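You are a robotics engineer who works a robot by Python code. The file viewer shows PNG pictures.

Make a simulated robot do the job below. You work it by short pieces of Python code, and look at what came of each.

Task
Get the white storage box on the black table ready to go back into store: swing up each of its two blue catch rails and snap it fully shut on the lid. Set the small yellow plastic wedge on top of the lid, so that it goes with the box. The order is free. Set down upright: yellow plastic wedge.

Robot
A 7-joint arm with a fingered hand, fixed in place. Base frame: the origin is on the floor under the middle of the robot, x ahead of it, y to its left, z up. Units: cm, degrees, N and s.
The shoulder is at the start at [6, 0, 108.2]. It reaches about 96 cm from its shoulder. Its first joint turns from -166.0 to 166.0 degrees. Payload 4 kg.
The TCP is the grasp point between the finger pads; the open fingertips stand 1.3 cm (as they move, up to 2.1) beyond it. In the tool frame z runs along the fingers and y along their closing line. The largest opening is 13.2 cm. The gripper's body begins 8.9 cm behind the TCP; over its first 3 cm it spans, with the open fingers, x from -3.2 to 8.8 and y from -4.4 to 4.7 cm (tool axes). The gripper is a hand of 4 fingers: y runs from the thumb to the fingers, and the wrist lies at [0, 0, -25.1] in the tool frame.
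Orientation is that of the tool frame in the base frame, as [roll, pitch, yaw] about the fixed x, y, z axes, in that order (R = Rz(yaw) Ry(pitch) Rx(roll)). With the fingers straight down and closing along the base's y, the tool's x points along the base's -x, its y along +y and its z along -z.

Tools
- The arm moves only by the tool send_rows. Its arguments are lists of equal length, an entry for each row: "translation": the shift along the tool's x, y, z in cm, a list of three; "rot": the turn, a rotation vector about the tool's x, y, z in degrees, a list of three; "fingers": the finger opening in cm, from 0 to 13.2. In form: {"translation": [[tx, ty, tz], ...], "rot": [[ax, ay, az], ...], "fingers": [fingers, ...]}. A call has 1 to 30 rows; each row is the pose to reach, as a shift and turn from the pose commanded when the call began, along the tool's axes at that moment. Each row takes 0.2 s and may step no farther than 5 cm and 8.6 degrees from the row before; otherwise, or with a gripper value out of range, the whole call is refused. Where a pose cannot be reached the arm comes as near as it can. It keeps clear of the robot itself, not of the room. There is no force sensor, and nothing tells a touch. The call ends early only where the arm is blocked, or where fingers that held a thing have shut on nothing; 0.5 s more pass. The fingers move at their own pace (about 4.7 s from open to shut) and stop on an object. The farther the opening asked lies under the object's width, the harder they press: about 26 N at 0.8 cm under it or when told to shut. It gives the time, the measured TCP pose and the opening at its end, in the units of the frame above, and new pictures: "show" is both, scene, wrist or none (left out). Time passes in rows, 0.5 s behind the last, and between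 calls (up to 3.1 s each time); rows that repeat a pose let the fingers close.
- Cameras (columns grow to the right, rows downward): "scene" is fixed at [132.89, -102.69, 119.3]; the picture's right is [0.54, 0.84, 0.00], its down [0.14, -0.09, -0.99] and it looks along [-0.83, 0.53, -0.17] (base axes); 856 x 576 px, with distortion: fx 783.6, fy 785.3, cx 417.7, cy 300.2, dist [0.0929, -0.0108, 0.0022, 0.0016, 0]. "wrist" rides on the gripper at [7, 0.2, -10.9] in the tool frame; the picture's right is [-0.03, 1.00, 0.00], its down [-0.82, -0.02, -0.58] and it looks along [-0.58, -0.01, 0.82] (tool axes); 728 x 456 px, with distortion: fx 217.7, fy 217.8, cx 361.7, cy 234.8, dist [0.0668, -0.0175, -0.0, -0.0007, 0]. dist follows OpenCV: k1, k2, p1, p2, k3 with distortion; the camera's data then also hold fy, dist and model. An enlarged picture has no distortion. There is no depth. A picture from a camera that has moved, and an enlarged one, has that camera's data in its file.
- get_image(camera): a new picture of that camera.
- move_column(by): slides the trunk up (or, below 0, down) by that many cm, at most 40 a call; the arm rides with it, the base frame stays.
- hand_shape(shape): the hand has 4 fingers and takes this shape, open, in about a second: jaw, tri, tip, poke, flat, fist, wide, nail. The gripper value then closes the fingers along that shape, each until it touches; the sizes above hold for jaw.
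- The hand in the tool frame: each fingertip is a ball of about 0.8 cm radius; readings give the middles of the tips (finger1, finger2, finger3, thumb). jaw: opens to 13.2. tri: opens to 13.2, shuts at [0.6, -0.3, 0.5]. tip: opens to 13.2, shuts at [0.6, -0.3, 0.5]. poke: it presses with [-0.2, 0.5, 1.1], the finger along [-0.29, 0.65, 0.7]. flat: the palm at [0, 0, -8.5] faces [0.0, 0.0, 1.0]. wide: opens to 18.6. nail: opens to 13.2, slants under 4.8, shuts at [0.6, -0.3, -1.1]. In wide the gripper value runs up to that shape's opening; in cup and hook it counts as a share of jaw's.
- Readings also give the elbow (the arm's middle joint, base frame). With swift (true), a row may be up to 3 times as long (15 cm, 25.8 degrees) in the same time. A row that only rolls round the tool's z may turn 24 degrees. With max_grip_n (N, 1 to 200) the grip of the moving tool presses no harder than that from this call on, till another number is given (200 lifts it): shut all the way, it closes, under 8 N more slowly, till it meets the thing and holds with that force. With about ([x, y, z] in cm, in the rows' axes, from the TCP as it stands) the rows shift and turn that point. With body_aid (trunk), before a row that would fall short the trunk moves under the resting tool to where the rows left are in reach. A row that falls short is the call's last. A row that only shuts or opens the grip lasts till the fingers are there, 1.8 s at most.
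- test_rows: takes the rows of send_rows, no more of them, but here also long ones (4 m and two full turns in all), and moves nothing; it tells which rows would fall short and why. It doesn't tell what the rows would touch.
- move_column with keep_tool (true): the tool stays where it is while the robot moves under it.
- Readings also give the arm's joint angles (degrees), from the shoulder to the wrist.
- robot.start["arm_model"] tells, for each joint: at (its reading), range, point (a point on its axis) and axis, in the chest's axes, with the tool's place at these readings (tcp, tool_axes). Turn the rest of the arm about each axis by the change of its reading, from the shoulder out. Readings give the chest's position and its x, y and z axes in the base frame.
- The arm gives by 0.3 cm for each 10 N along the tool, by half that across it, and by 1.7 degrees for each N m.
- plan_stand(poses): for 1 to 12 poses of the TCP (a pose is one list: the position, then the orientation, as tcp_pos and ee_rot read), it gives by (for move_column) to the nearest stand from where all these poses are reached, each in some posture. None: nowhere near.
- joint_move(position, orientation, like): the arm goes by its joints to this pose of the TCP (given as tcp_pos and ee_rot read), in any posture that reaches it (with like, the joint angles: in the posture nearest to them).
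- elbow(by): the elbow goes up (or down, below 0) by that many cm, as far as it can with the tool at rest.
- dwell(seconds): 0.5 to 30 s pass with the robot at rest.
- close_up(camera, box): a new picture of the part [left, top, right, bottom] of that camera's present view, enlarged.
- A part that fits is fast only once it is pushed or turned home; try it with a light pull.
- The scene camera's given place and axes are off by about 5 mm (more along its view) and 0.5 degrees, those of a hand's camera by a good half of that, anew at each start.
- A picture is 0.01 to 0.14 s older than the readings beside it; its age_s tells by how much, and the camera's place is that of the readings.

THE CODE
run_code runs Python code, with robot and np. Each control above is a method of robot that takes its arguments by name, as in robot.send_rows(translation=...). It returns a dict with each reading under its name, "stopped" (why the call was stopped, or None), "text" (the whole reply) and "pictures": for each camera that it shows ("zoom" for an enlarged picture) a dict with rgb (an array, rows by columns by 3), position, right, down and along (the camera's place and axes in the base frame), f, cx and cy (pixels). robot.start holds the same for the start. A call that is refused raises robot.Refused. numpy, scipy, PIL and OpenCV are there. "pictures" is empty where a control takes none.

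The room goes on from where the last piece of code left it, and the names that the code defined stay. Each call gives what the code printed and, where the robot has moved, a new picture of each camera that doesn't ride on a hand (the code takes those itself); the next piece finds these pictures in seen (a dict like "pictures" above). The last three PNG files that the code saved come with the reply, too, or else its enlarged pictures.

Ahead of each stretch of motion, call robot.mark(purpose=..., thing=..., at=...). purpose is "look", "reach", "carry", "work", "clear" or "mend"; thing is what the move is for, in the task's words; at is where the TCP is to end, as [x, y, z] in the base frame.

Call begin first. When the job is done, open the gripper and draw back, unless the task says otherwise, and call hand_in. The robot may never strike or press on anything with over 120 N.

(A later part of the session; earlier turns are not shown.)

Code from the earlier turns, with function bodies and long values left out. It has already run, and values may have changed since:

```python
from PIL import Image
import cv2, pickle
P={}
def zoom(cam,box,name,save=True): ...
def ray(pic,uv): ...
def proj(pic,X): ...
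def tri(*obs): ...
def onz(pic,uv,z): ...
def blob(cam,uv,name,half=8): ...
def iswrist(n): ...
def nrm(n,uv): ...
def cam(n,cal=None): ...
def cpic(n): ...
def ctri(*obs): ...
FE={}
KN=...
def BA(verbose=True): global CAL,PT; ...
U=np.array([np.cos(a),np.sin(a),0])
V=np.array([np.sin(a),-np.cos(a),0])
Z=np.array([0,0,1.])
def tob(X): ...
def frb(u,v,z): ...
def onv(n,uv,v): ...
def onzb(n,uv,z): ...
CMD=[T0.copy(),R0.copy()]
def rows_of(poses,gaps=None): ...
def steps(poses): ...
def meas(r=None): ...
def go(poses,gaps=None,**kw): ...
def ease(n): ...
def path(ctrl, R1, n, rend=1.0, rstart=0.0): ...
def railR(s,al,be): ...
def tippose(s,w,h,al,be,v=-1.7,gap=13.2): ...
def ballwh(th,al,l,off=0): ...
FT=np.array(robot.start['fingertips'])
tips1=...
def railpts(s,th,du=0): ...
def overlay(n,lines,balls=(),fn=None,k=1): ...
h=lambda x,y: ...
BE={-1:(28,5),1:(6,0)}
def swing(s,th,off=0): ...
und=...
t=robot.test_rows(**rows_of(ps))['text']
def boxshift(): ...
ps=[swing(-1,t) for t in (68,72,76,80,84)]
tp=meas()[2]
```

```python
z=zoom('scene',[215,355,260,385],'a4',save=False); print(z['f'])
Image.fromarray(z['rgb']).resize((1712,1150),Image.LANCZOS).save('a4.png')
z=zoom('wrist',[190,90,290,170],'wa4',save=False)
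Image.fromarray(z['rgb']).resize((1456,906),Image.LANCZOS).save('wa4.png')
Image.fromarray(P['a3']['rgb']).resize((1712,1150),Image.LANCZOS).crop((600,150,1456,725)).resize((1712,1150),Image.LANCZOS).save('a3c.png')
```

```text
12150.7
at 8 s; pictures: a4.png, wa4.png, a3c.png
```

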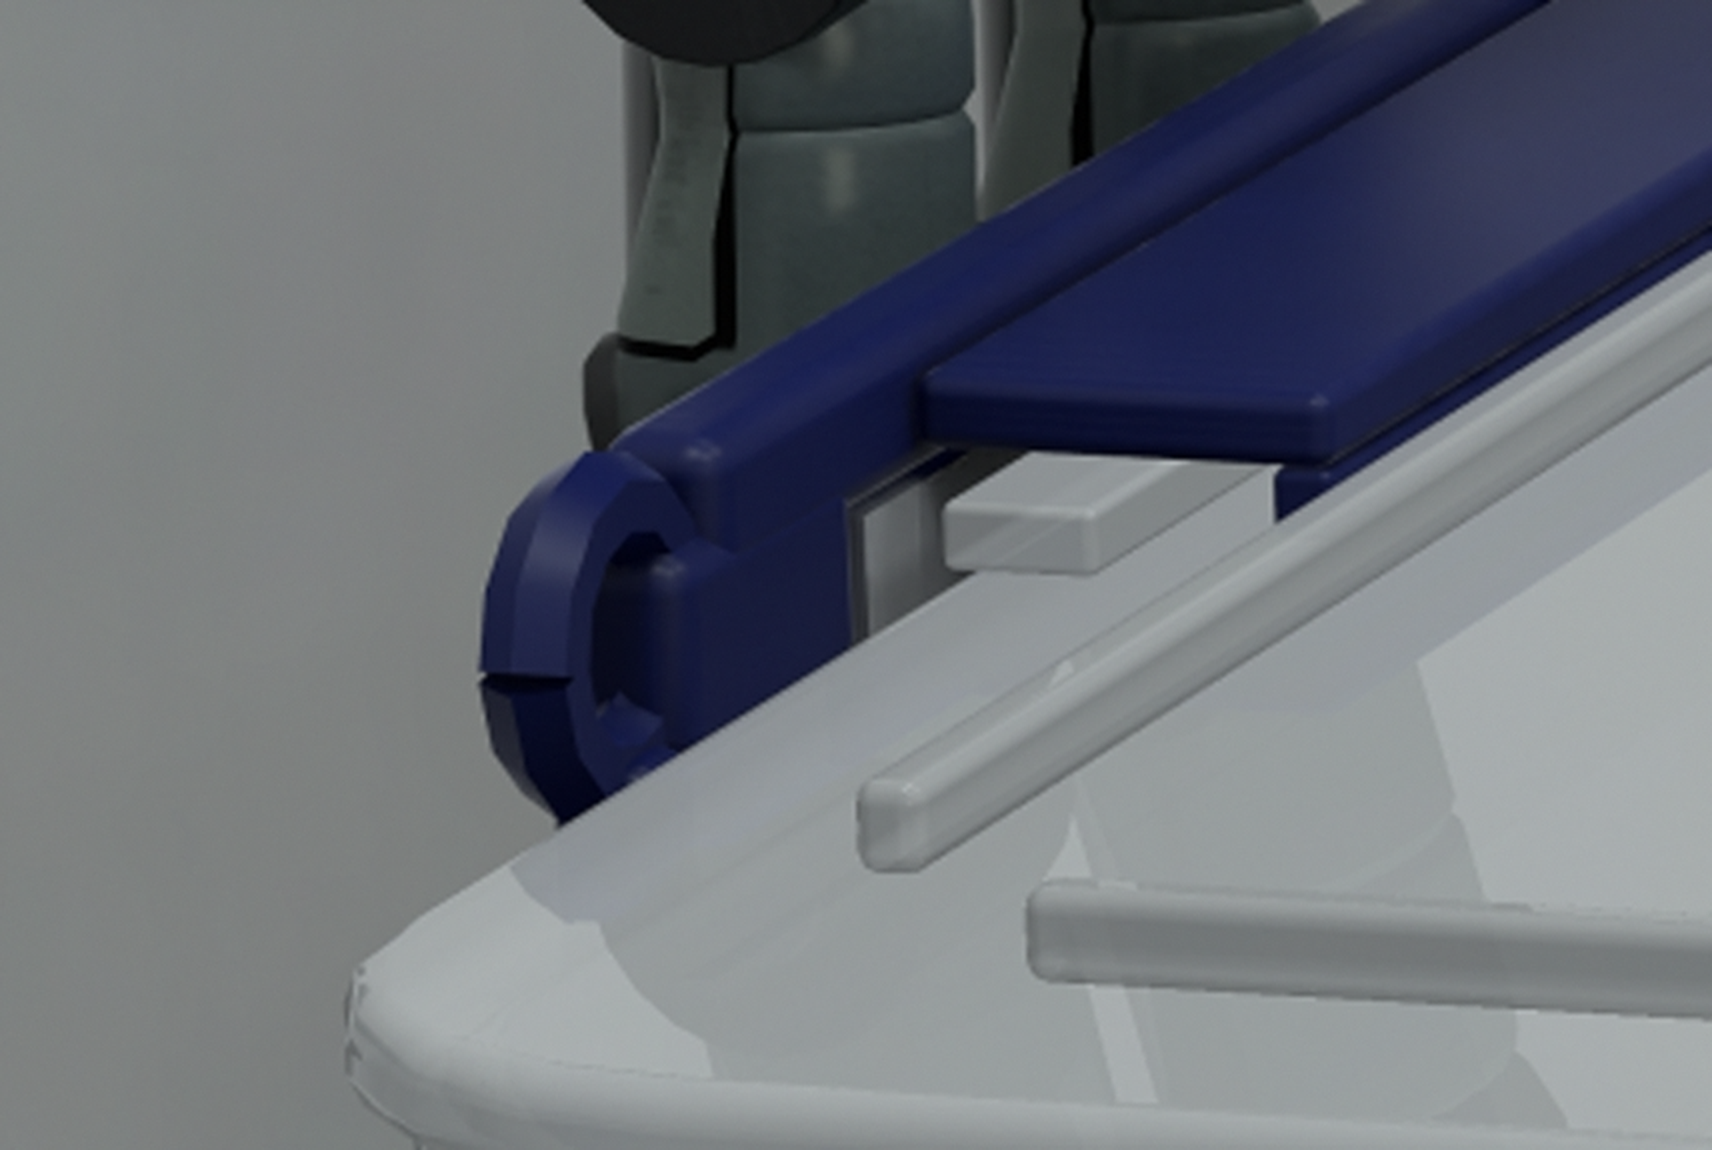

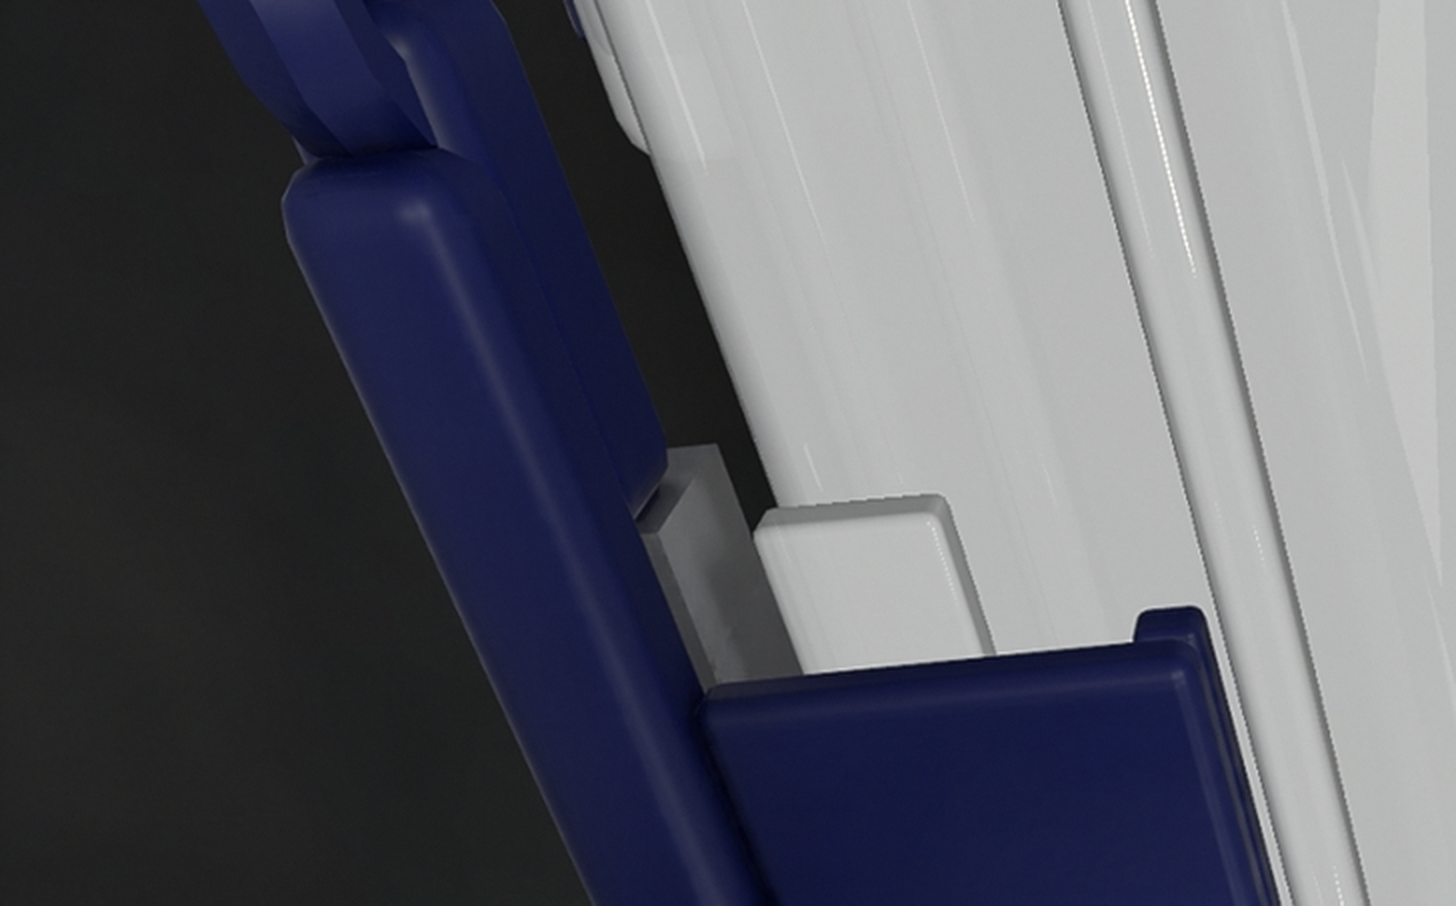

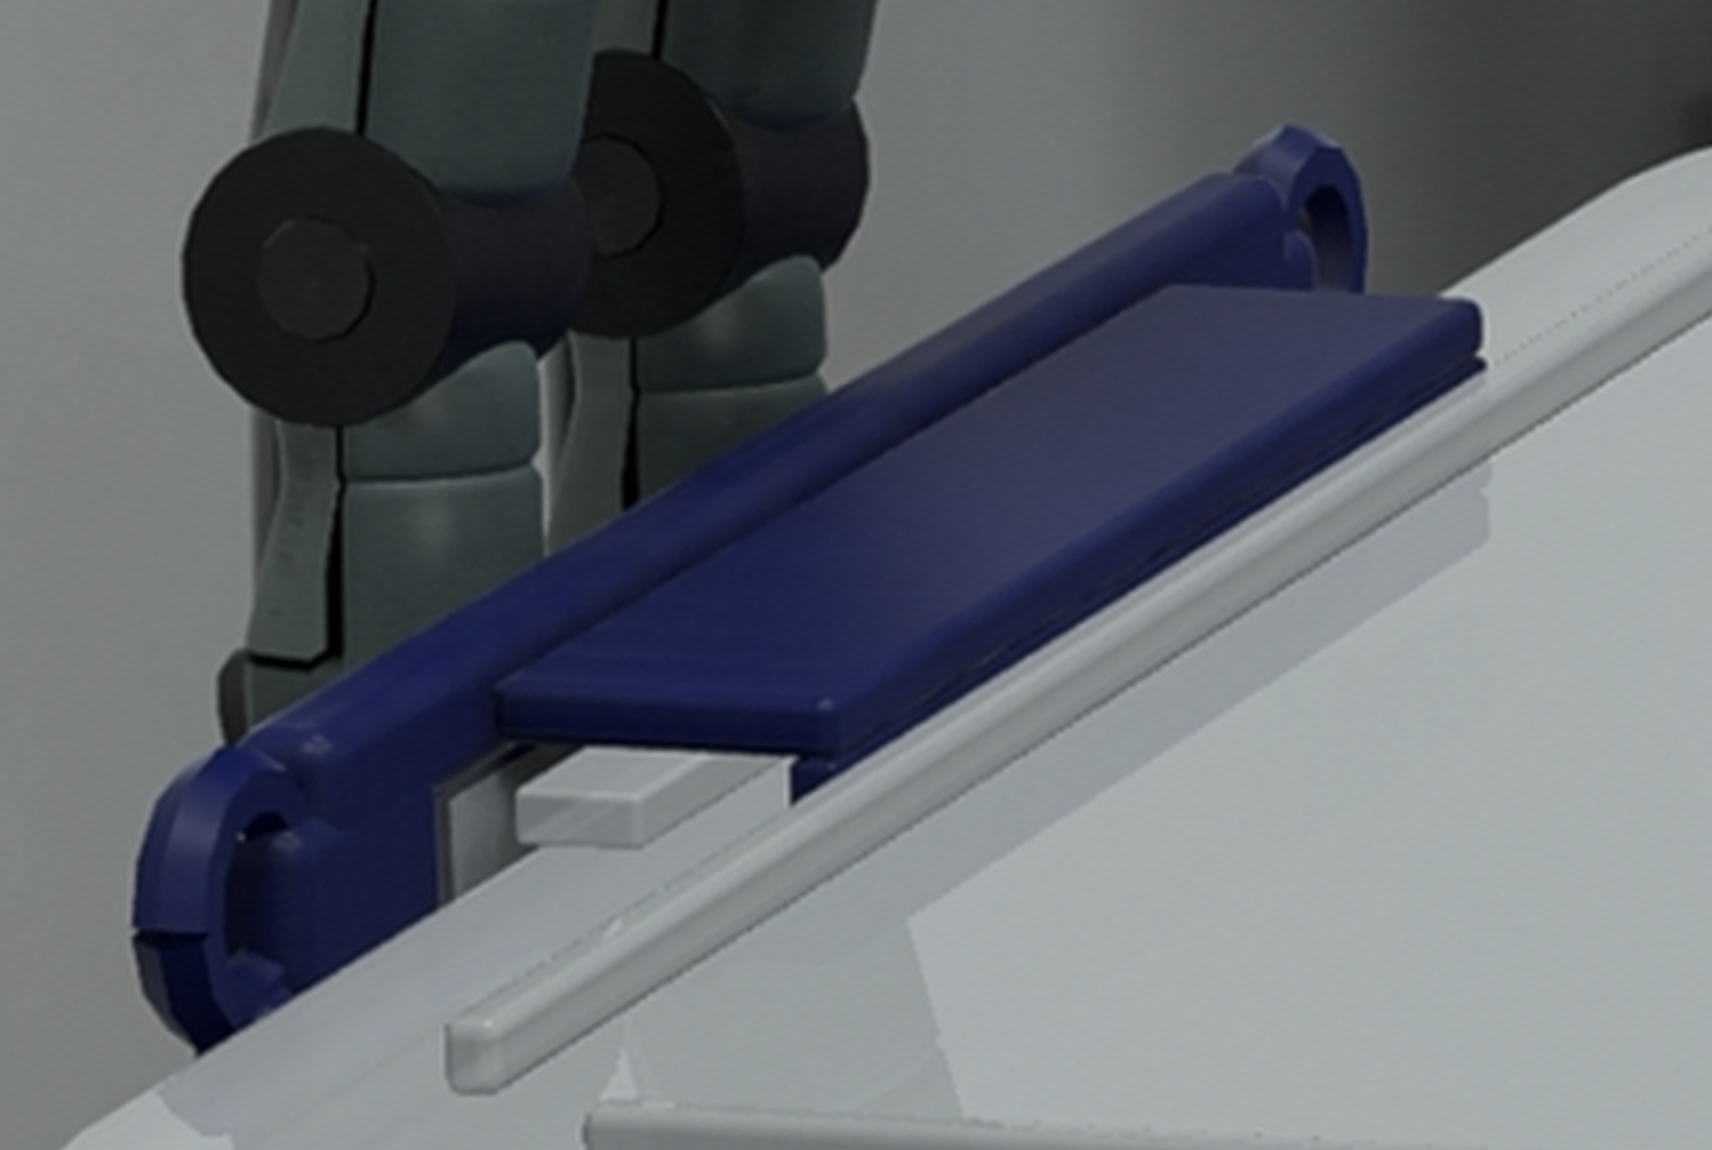

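```python
ps=[(CMD[0]+U*d,CMD[1]) for d in (0.3,0.55)]
robot.mark(purpose='work',thing='blue catch rail (left end)',at=ps[-1][0].round(1).tolist())
r=go(ps); boxshift()
z=zoom('scene',[215,355,260,385],'a5',save=False)
Image.fromarray(z['rgb']).resize((1712,1150),Image.LANCZOS).save('a5.png')
zoom('wrist',[130,0,390,280],'wa5')
```

```text
stopped None t 8.8 tcp [-9.85 -0.23 93.21] err [-0.11 -0.01 -0.01] roterr [0.2  0.11 0.35] gap 13.2
joints [-91.9, -64.8, -127.9, 53.6, -35.7, 72.9, -94.7] elbow [ -9.76 -36.08 121.89] chest [0.13, -0.04, 108.13]
tips [[-2.5, -1.9, 93.86], [-2.51, 1.76, 94.17], [-17.22, 1.59, 91.66], [-17.06, -2.11, 91.2]] [[1.79, 7.34, 0.48], [-1.89, 7.41, 0.59], [-1.83, -7.51, 0.42], [1.9, -7.46, 0.47]]
box shift px 0 0 (68 px/cm) score 1.0
at 9 s; pictures: scene, a5.png, wa5.png
```

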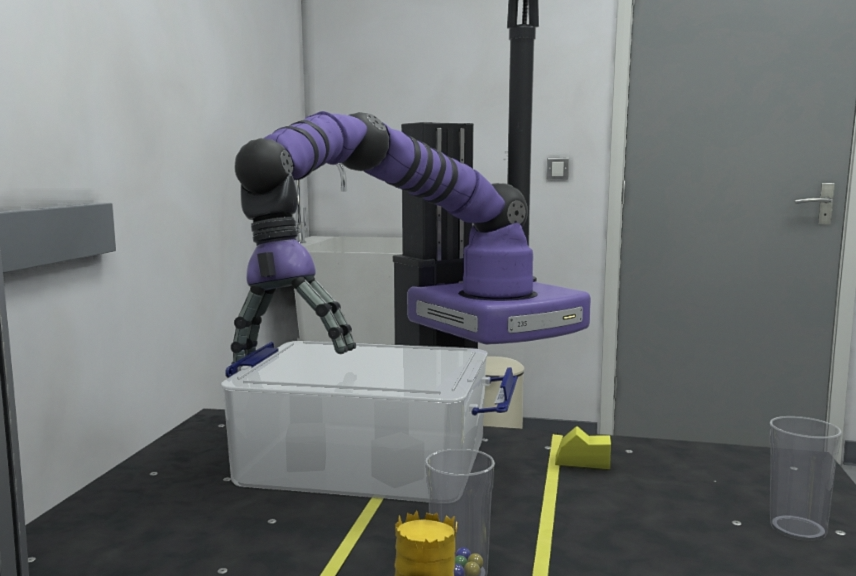

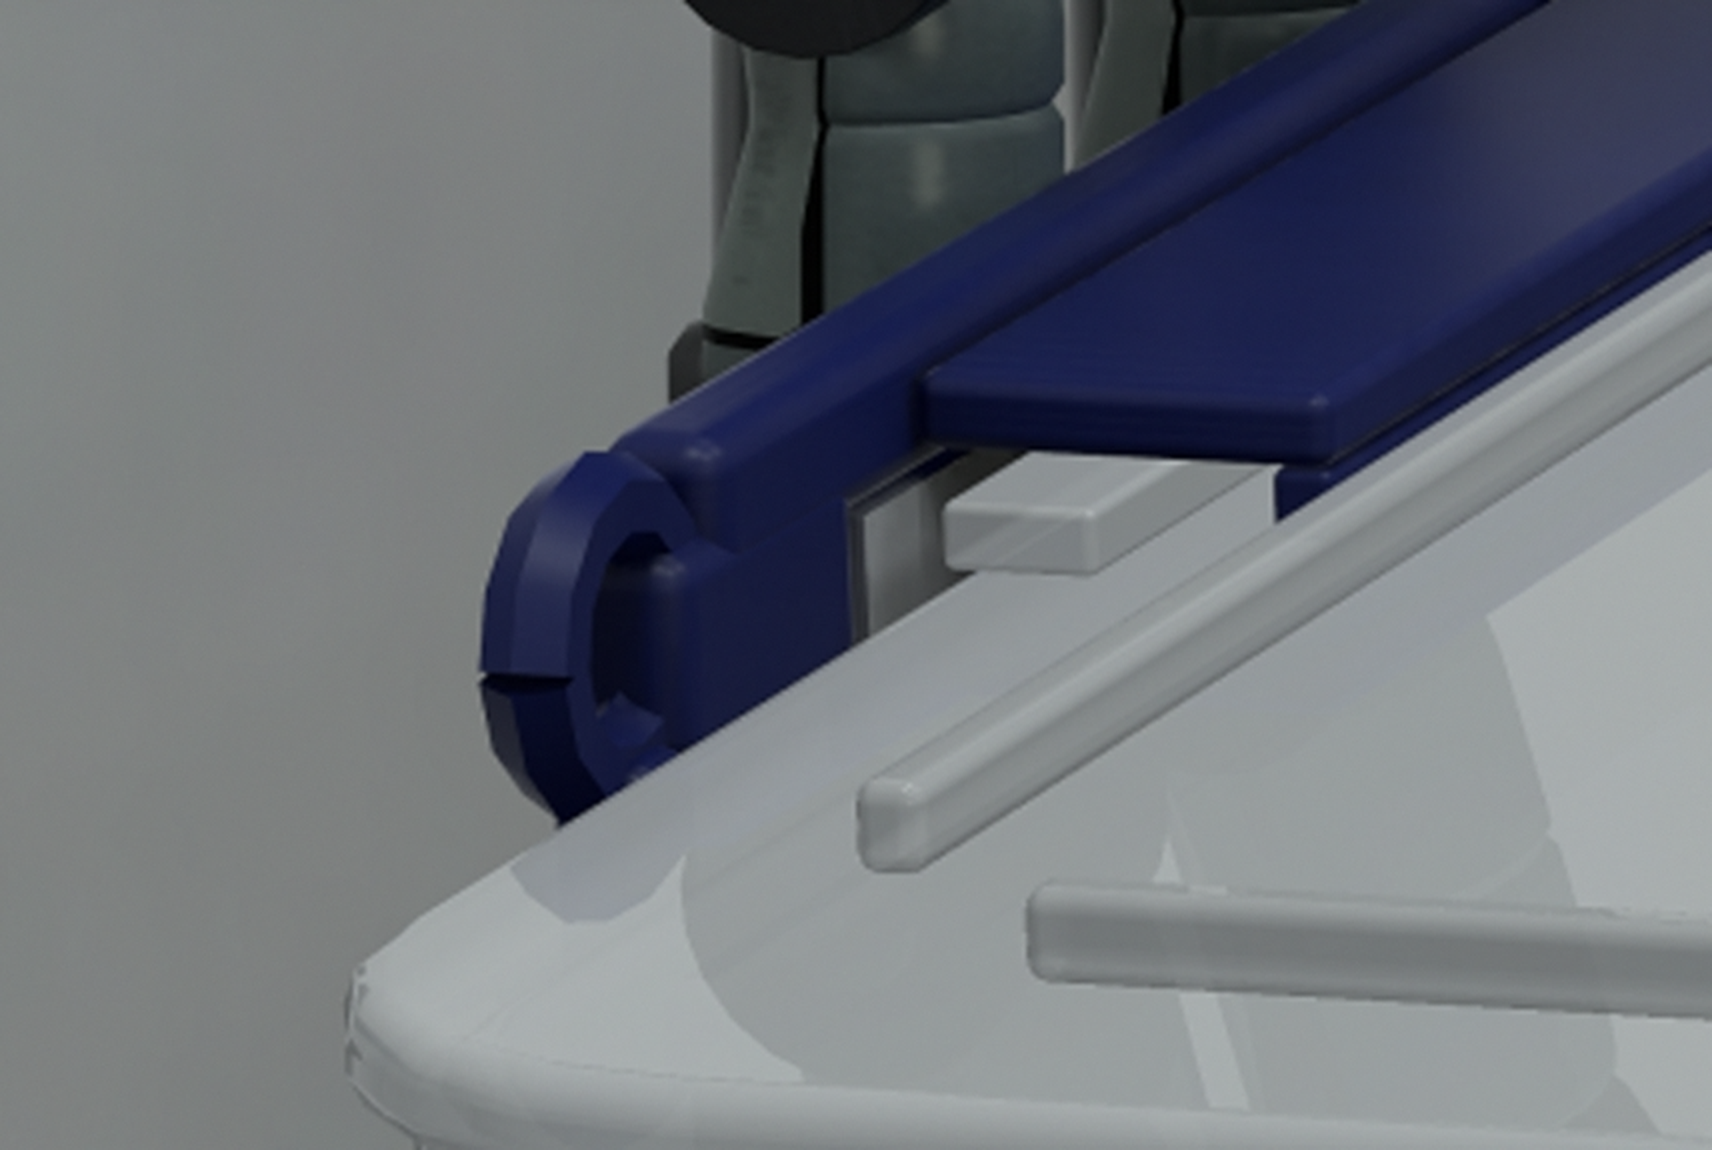

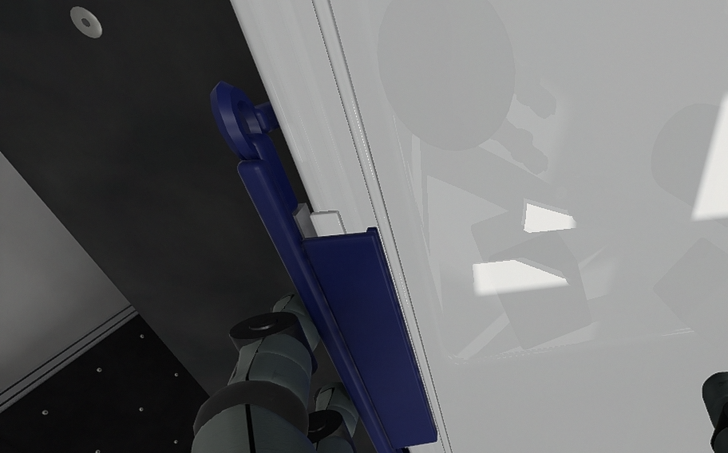

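```python
BE[1]=(6,3)
pre=tippose(1,*ballwh(8,42,-1.0,1.3),42,6,v=-1.85)
ps=path([CMD[0]-2.5*U+7*Z,CMD[0]+3*U+9*Z,pre[0]+4*U+8*Z,pre[0]],pre[1],16,rstart=0.1,rend=1.0)
print(steps(ps))
for T,R in ps: print(tob(FT@R.T+T)[[0,3]].tolist())
print(robot.test_rows(**rows_of(ps+[swing(1,t) for t in (8,30,50,70,92)]))['text'])
```

```text
(np.float64(3.5), np.float64(5.7))
[[-2.51, -1.94, 94.21], [-17.06, -1.98, 91.52]]
[[-2.76, -1.94, 95.19], [-17.32, -1.98, 92.52]]
[[-2.8, -1.94, 96.69], [-17.41, -1.98, 94.31]]
[[-1.7, -1.94, 98.3], [-16.39, -1.98, 96.51]]
[[0.67, -1.93, 99.17], [-14.1, -1.98, 98.24]]
[[3.65, -1.92, 99.33], [-11.15, -1.97, 99.52]]
[[6.9, -1.9, 99.01], [-7.82, -1.96, 100.49]]
[[10.24, -1.89, 98.34], [-4.28, -1.95, 101.22]]
[[13.49, -1.88, 97.39], [-0.67, -1.94, 101.69]]
[[16.51, -1.87, 96.21], [2.84, -1.93, 101.89]]
[[19.16, -1.86, 94.84], [6.08, -1.92, 101.77]]
[[21.3, -1.85, 93.27], [8.84, -1.9, 101.25]]
[[22.67, -1.84, 91.45], [10.79, -1.89, 100.28]]
[[22.93, -1.84, 89.63], [11.52, -1.89, 99.06]]
[[22.55, -1.84, 88.47], [11.45, -1.88, 98.26]]
[[22.35, -1.84, 88.1], [11.36, -1.88, 98.01]]
every row is in reach
fingertips at the last pose, as now bent (base frame): [[53.1, -39.1, 91.5], [55.7, -41.6, 91.7], [45.3, -52.1, 93.8], [42.7, -49.5, 93.6]]
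at 9 s; pictures: scene
```

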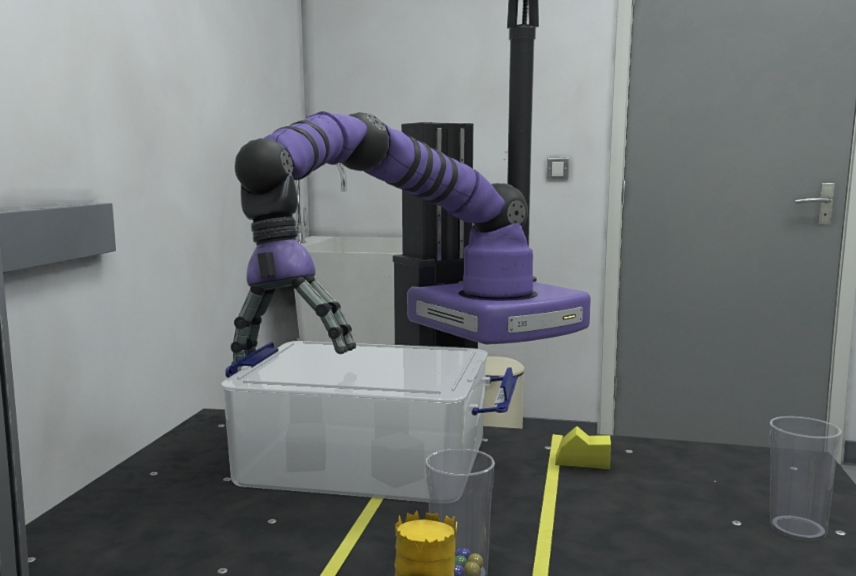

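```python
robot.mark(purpose='reach',thing='blue catch rail (right end)',at=pre[0].round(1).tolist())
r=go(ps); boxshift(); tips2=meas()[2]
zoom('scene',[450,340,570,430],'b1',save=False); zoom('wrist',[330,0,620,280],'wb1',save=False)
overlay('wb1',railpts(1,8),tips2,k=2); overlay('b1',railpts(1,8),tips2)
```

```text
stopped None t 12.3 tcp [1.743e+01 6.000e-02 9.363e+01] err [0.09 0.17 0.12] roterr [-0.14  0.16  0.09] gap 13.2
joints [-135.7, -66.4, -132.8, 59.1, -79.7, 96.3, -45.7] elbow [ 14.69 -28.41 120.57] chest [0.03, -0.07, 108.17]
tips [[22.46, -1.66, 88.24], [22.69, 2.01, 88.39], [11.75, 1.88, 98.26], [11.38, -1.63, 97.94]] [[1.79, 7.34, 0.48], [-1.89, 7.41, 0.59], [-1.78, -7.32, 0.52], [1.76, -7.39, 0.65]]
box shift px 0 0 (68 px/cm) score 0.98
at 12 s; pictures: scene, wb1_o.png, b1_o.png
```

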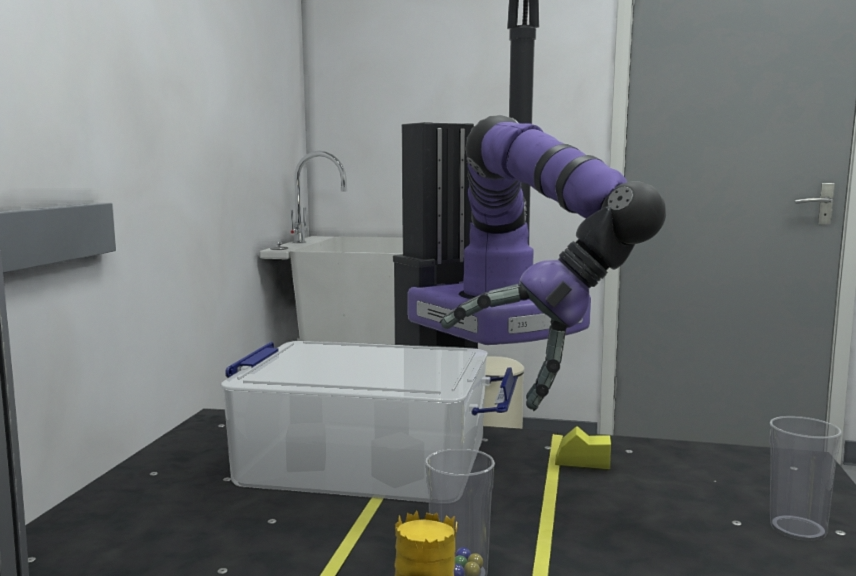

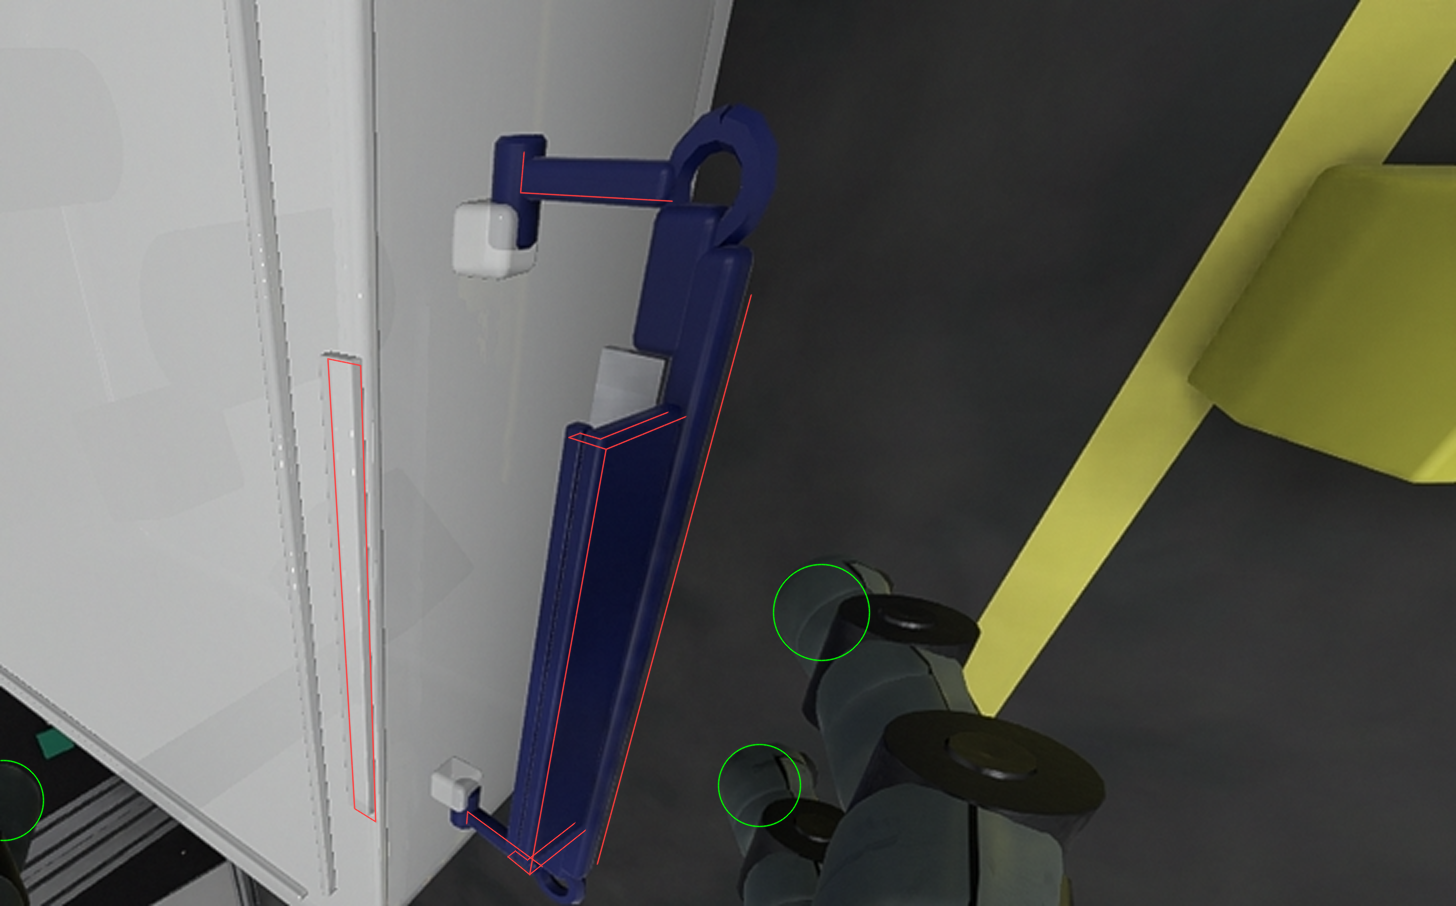

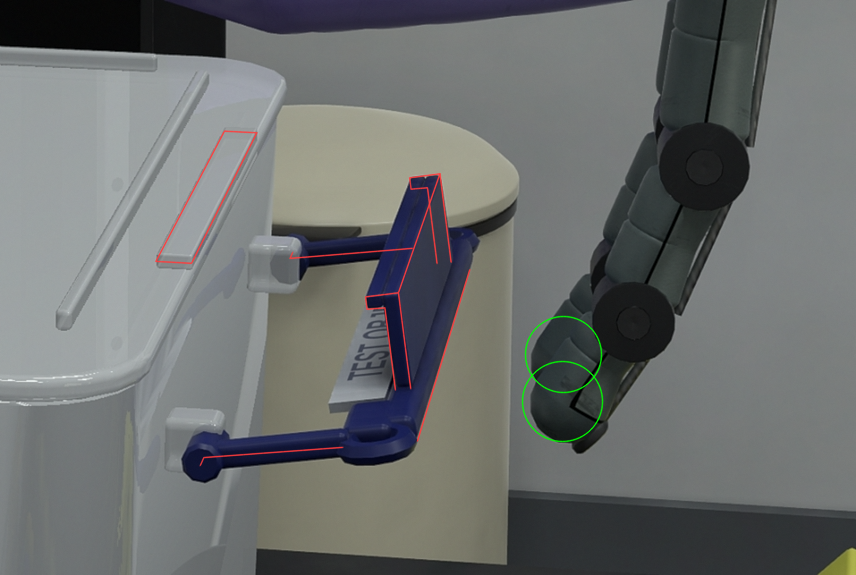

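```python
zoom('wrist',[560,20,728,200],'ww1')
und=[tippose(1,*ballwh(8,42,l,o),42,6,v=v) for l,o,v in [(-0.5,1.25,-1.87),(0.5,1.1,-1.9),(1.4,0.9,-1.93),(1.8,0.45,-1.95)]]
ps=und+[swing(1,t) for t in (8,14,21,28,35,42,49,56,62,67,72,76,80,84)]
ps+=[(ps[-1][0]-U*d,ps[-1][1]) for d in (0.3,0.55)]
print(steps(ps)); t=robot.test_rows(**rows_of(ps))['text']; print(t)
if t.startswith('every'):
    robot.mark(purpose='work',thing='blue catch rail (right end)',at=ps[-1][0].round(1).tolist())
    r=go(ps); boxshift()
    z=zoom('scene',[450,350,510,420],'b2',save=False); Image.fromarray(z['rgb']).resize((1712,1150),Image.LANCZOS).save('b2.png')
    zoom('wrist',[330,0,728,280],'wb2',save=False); overlay('wb2',railpts(1,90),meas()[2],k=2)
```

```text
(np.float64(1.01), np.float64(2.91))
every row is in reach
fingertips at the last pose, as now bent (base frame): [[53.1, -39.1, 91.4], [55.7, -41.7, 91.6], [45.4, -51.9, 94.3], [42.8, -49.5, 94.0]]
stopped None t 16.8 tcp [ 9.68 -0.14 93.24] err [-0.07  0.04  0.07] roterr [0.01 0.01 0.24] gap 13.2
joints [-108.8, -64.3, -115.7, 68.3, -66.7, 81.4, -55.8] elbow [ -0.65 -30.65 122.88] chest [0.04, -0.07, 108.2]
tips [[17.07, -1.86, 91.23], [16.99, 1.75, 91.46], [2.4, 1.63, 94.16], [2.29, -1.89, 93.85]] [[1.78, 7.62, 0.53], [-1.84, 7.52, 0.52], [-1.78, -7.32, 0.52], [1.76, -7.39, 0.65]]
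box shift px -6 -1 (68 px/cm) score 0.97
at 17 s; pictures: scene, ww1.png, b2.png, wb2_o.png
```

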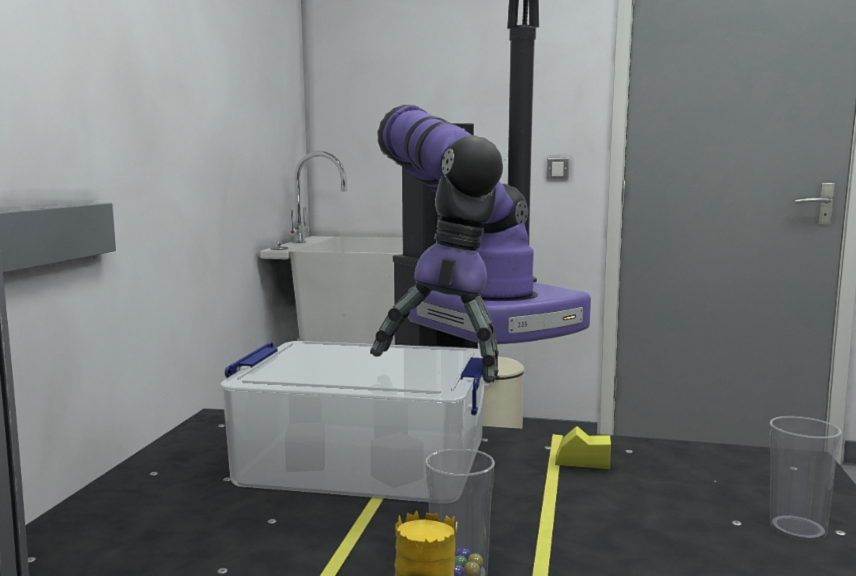

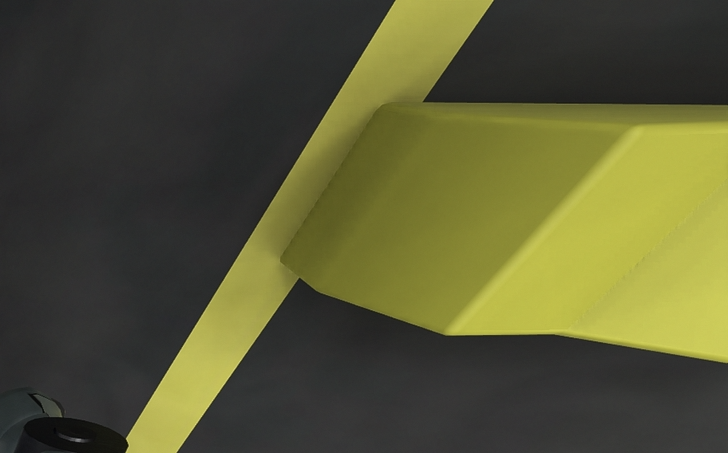

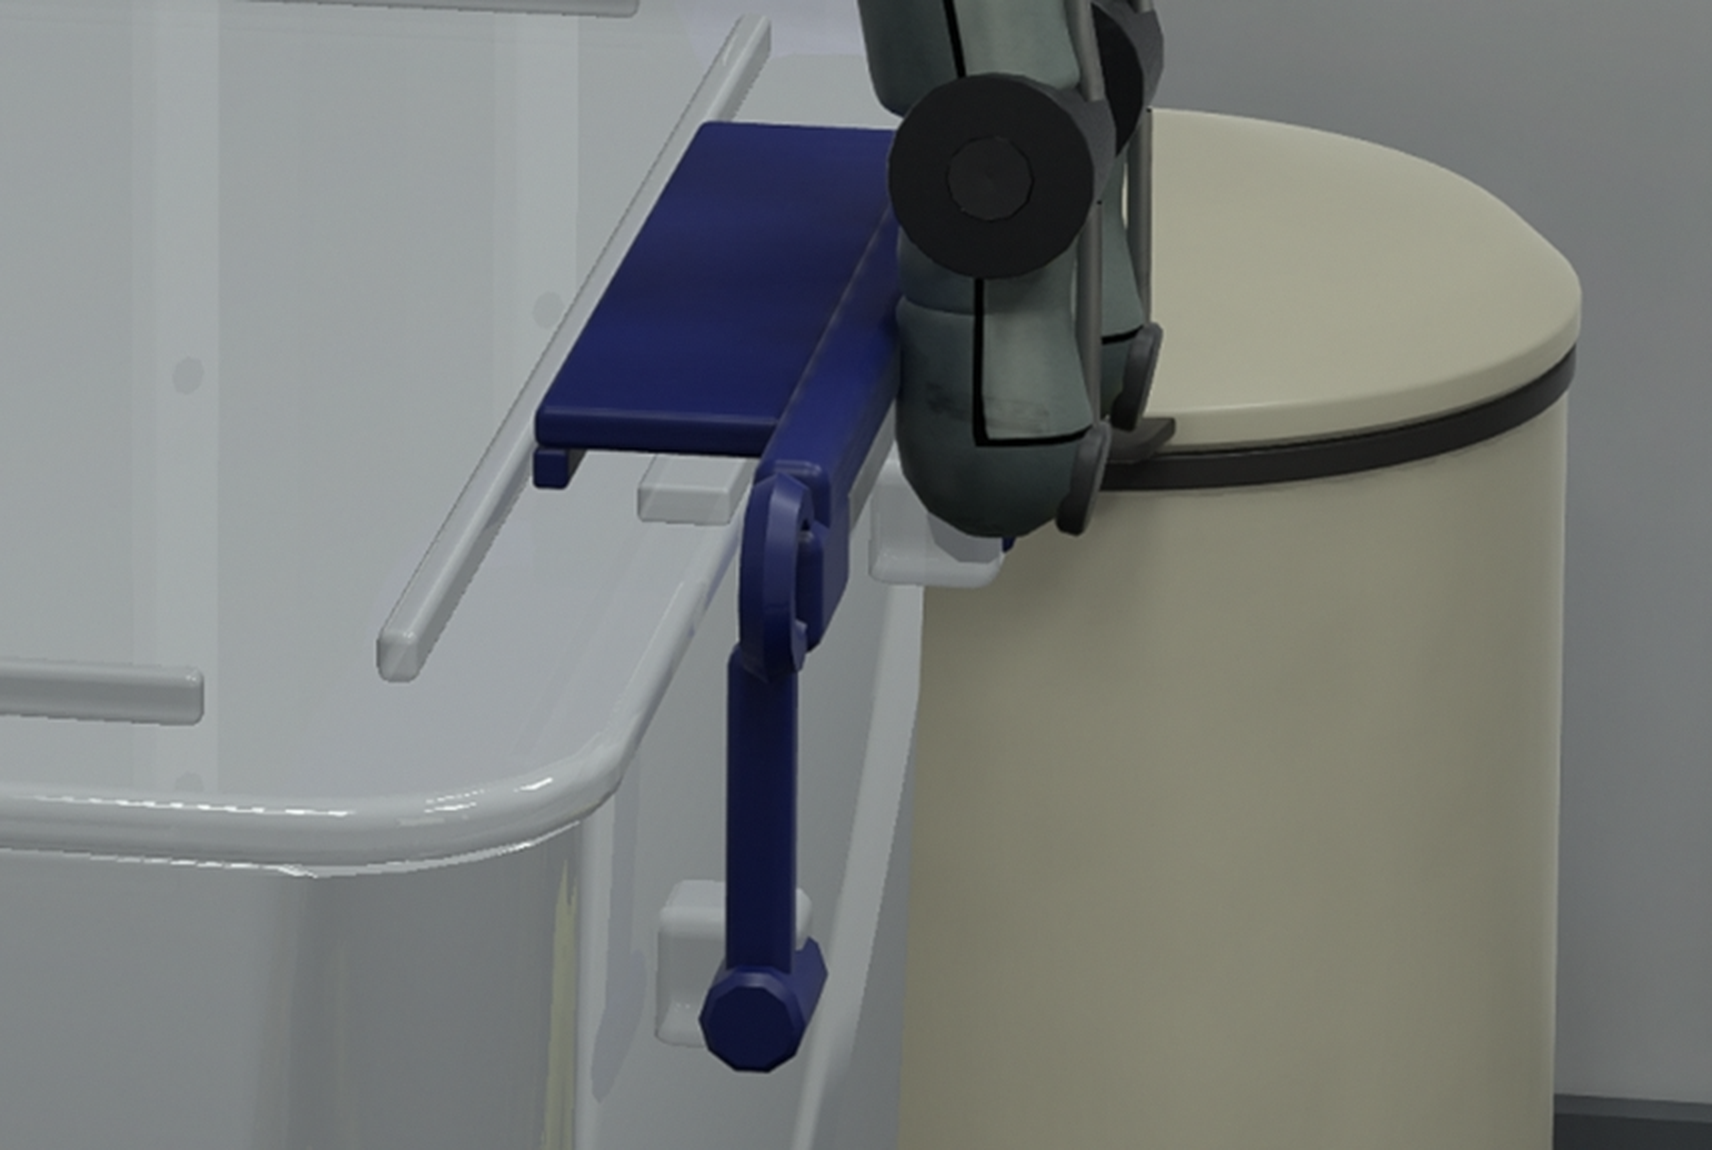

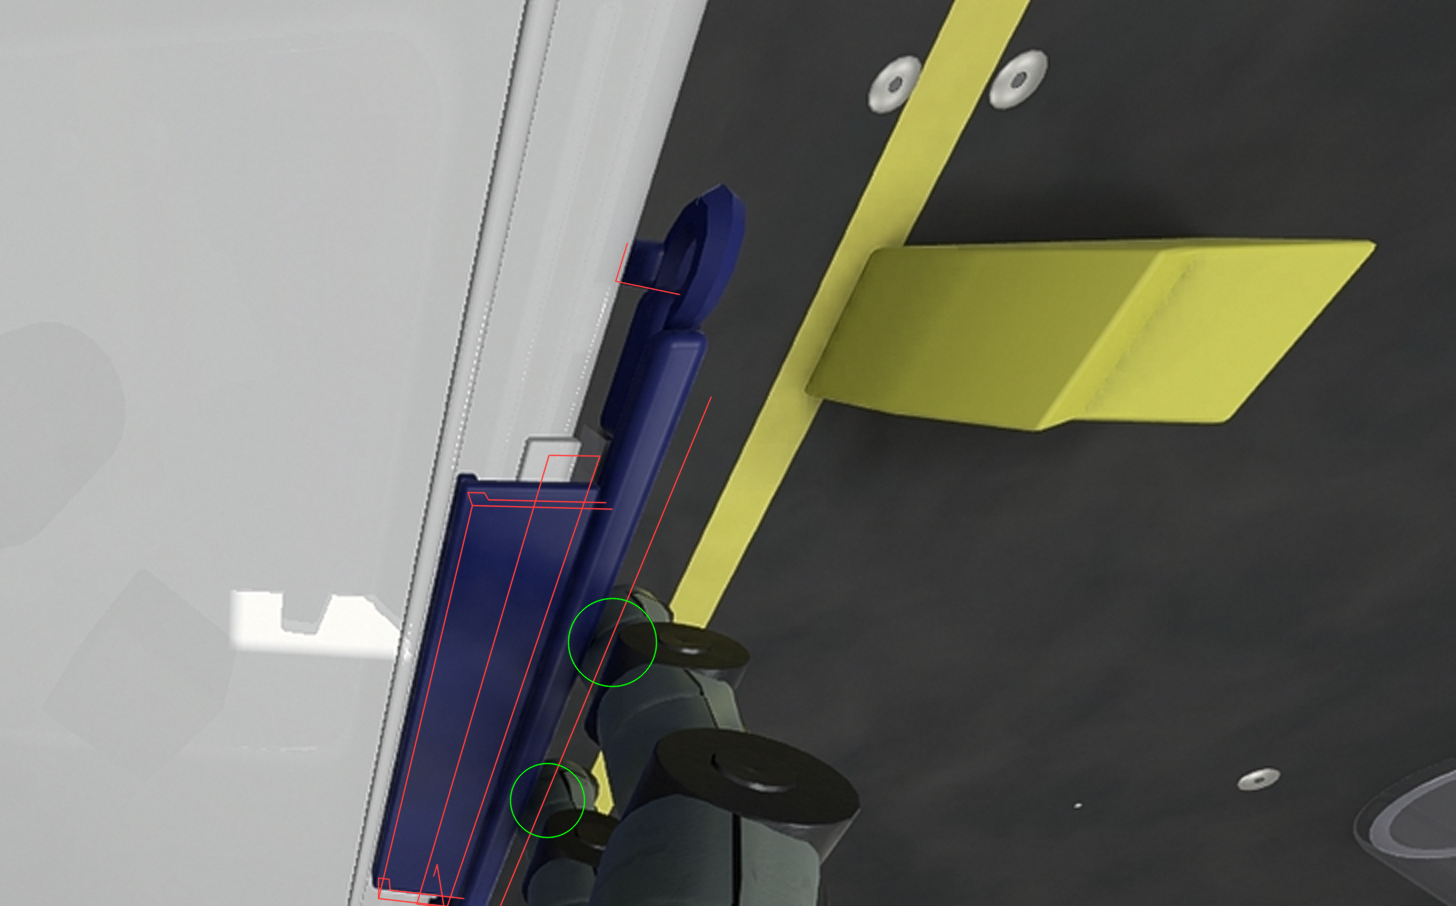

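```python
print('pk near',tob(ctri(('z3',(378,222)),('ww1',(448,334)),('wb2',h(1038,430)))[0]))
print('pk far',tob(ctri(('z3',(379,171)),('ww1',(636,126)),('wb2',h(1166,252)))[0]))
print('tr near',tob(ctri(('z3',(591,284)),('wb2',h(1226,421)))[0]),'tr far',tob(ctri(('z3',(586,228)),('wb2',h(1375,243)))[0]))
print('bl near',tob(ctri(('z3',(238,416)),('ww1',(281,260)),('wb2',h(806,391)))[0]))
Rw=np.c_[U,V,-Z]; print(np.linalg.det(Rw))
G=frb(29.4,-5.1,80.65)
n=19
ps=path([CMD[0]+4*U+4*Z,frb(29.4,-5.1,100),frb(29.4,-5.1,92),G],Rw,n,rstart=0.05,rend=0.95)
gs=[13.2]+list(np.linspace(13.2,6.5,13)[1:])+[6.5]*(n-13)
print(steps(ps))
def tipsat(T,R,g): return tob(np.array([[1.8,g/2+.8,.5],[-1.8,g/2+.8,.5],[-1.8,-g/2-.8,.5],[1.8,-g/2-.8,.5]])@R.T+T)
for (T,R),g in zip(ps,gs): print(round(g,1),tipsat(T,R,g).round(1).tolist(),'cam',tob(T+R@[8.8,0,-8.9]).round(1))
print(robot.test_rows(**rows_of(ps,gs))['text'])
```

```text
pk near [28.37 -3.53 82.63]
pk far [28.38 -6.87 82.61]
tr near [32.78 -3.61 81.58] tr far [32.75 -6.96 81.59]
bl near [25.62 -3.57 78.13]
1.0
(np.float64(2.69), np.float64(8.33))
13.2 [[17.1, -2.0, 91.4], [17.1, 1.6, 91.6], [2.6, 1.6, 94.3], [2.5, -2.0, 94.1]] cam [ 11.4  -9.5 101.6]
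12.6 [[17.3, -1.9, 91.9], [17.3, 1.7, 92.1], [3.3, 1.5, 94.6], [3.3, -2.1, 94.4]] cam [ 12.1  -9.5 102. ]
12.1 [[18.0, -1.7, 92.5], [17.9, 1.9, 92.8], [4.4, 1.1, 95.2], [4.6, -2.5, 94.9]] cam [ 13.3  -9.6 102.6]
11.5 [[19.2, -1.6, 93.3], [18.8, 2.0, 93.5], [5.9, 0.5, 95.7], [6.3, -3.1, 95.5]] cam [ 15.2  -9.7 103.2]
11.0 [[20.7, -1.4, 94.0], [20.0, 2.1, 94.3], [7.8, -0.4, 96.2], [8.5, -4.0, 96.0]] cam [ 17.5  -9.8 103.8]
10.4 [[22.4, -1.2, 94.7], [21.4, 2.2, 94.9], [10.1, -1.5, 96.6], [11.1, -5.0, 96.4]] cam [ 20.4 -10.  104.3]
9.8 [[24.4, -1.2, 95.1], [22.9, 2.1, 95.4], [12.6, -2.8, 96.8], [14.2, -6.0, 96.6]] cam [ 23.6 -10.1 104.6]
9.3 [[26.5, -1.2, 95.2], [24.6, 1.8, 95.5], [15.5, -4.1, 96.7], [17.4, -7.1, 96.4]] cam [ 26.9 -10.1 104.6]
8.7 [[28.6, -1.4, 94.8], [26.2, 1.4, 95.1], [18.5, -5.4, 96.0], [20.8, -8.1, 95.8]] cam [ 30.3 -10.  104.2]
8.2 [[30.4, -1.5, 93.7], [27.7, 0.8, 93.9], [21.3, -6.6, 94.6], [24.0, -8.9, 94.4]] cam [ 33.3  -9.7 103. ]
7.6 [[31.5, -1.6, 91.9], [28.5, 0.3, 92.1], [23.6, -7.4, 92.6], [26.6, -9.4, 92.4]] cam [ 35.6  -9.2 101.1]
7.1 [[32.0, -1.7, 89.6], [28.8, -0.2, 89.8], [25.1, -8.0, 90.1], [28.4, -9.5, 90.0]] cam [37.  -8.4 98.9]
6.5 [[32.0, -1.7, 87.4], [28.6, -0.6, 87.5], [26.1, -8.3, 87.7], [29.5, -9.4, 87.6]] cam [37.8 -7.6 96.6]
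6.5 [[31.9, -1.5, 85.3], [28.4, -0.7, 85.4], [26.7, -8.7, 85.5], [30.2, -9.4, 85.5]] cam [38.1 -6.8 94.6]
6.5 [[31.6, -1.3, 83.5], [28.1, -0.9, 83.6], [27.1, -8.9, 83.7], [30.7, -9.3, 83.6]] cam [38.2 -6.1 92.9]
6.5 [[31.4, -1.2, 82.1], [27.8, -1.0, 82.1], [27.4, -9.0, 82.2], [31.0, -9.2, 82.1]] cam [38.2 -5.6 91.5]
6.5 [[31.3, -1.1, 81.0], [27.7, -1.0, 81.0], [27.5, -9.1, 81.0], [31.1, -9.2, 81.0]] cam [38.2 -5.2 90.4]
6.5 [[31.2, -1.0, 80.4], [27.6, -1.0, 80.4], [27.6, -9.2, 80.4], [31.2, -9.2, 80.4]] cam [38.2 -5.1 89.8]
6.5 [[31.2, -1.0, 80.2], [27.6, -1.0, 80.2], [27.6, -9.2, 80.2], [31.2, -9.2, 80.2]] cam [38.2 -5.1 89.6]
every row is in reach
fingertips at the last pose, as now bent (base frame): [[66.3, -32.2, 80.3], [63.7, -34.7, 80.3], [53.2, -24.1, 80.3], [55.7, -21.6, 80.2]]
at 17 s; pictures: scene
```

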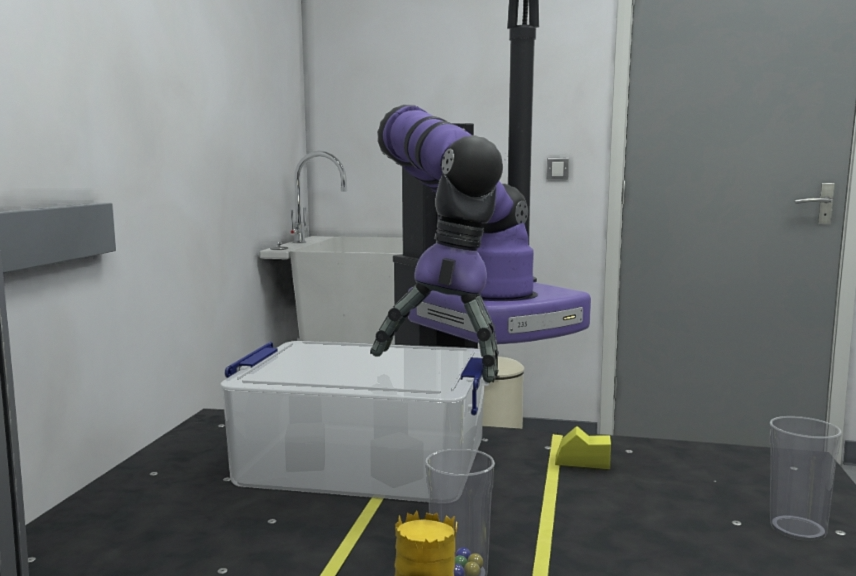

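```python
G=frb(29.3,-5.22,80.65)
ps=path([CMD[0]+5*U+4*Z,frb(29.3,-5.22,100),frb(29.3,-5.22,92),G],Rw,n,rstart=0.05,rend=0.95)
gs=[13.2]*3+list(np.linspace(13.2,6.3,14)[1:])+[6.3]*(n-16)
print(steps(ps))
robot.mark(purpose='reach',thing='yellow plastic wedge',at=G.round(1).tolist())
r=go(ps,gs)
zoom('scene',[520,380,650,490],'c1'); zoom('wrist',[200,60,520,330],'wc1')
print(proj(cpic('c1'),meas()[2]))
```

```text
(np.float64(2.69), np.float64(8.33))
stopped None t 21.7 tcp [29.13 -5.06 80.91] err [-0.17  0.16  0.26] roterr [-0.4   0.   -0.15] gap 6.2
joints [-125.6, -68.9, -128.3, 74.1, -55.6, 62.5, 48.5] elbow [  8.49 -27.62 118.96] chest [0.03, -0.08, 108.2]
tips [[31.01, -1.09, 80.42], [27.34, -1.21, 80.49], [27.29, -8.99, 80.35], [30.93, -8.97, 80.35]] [[1.87, 3.97, 0.52], [-1.8, 3.84, 0.45], [-1.83, -3.94, 0.53], [1.81, -3.91, 0.53]]
[[487.76382687 413.36638022]
 [338.12685815 398.21936603]
 [342.54288119 297.35534653]
 [480.91882131 306.86026174]]
at 22 s; pictures: scene, c1.png, wc1.png
```

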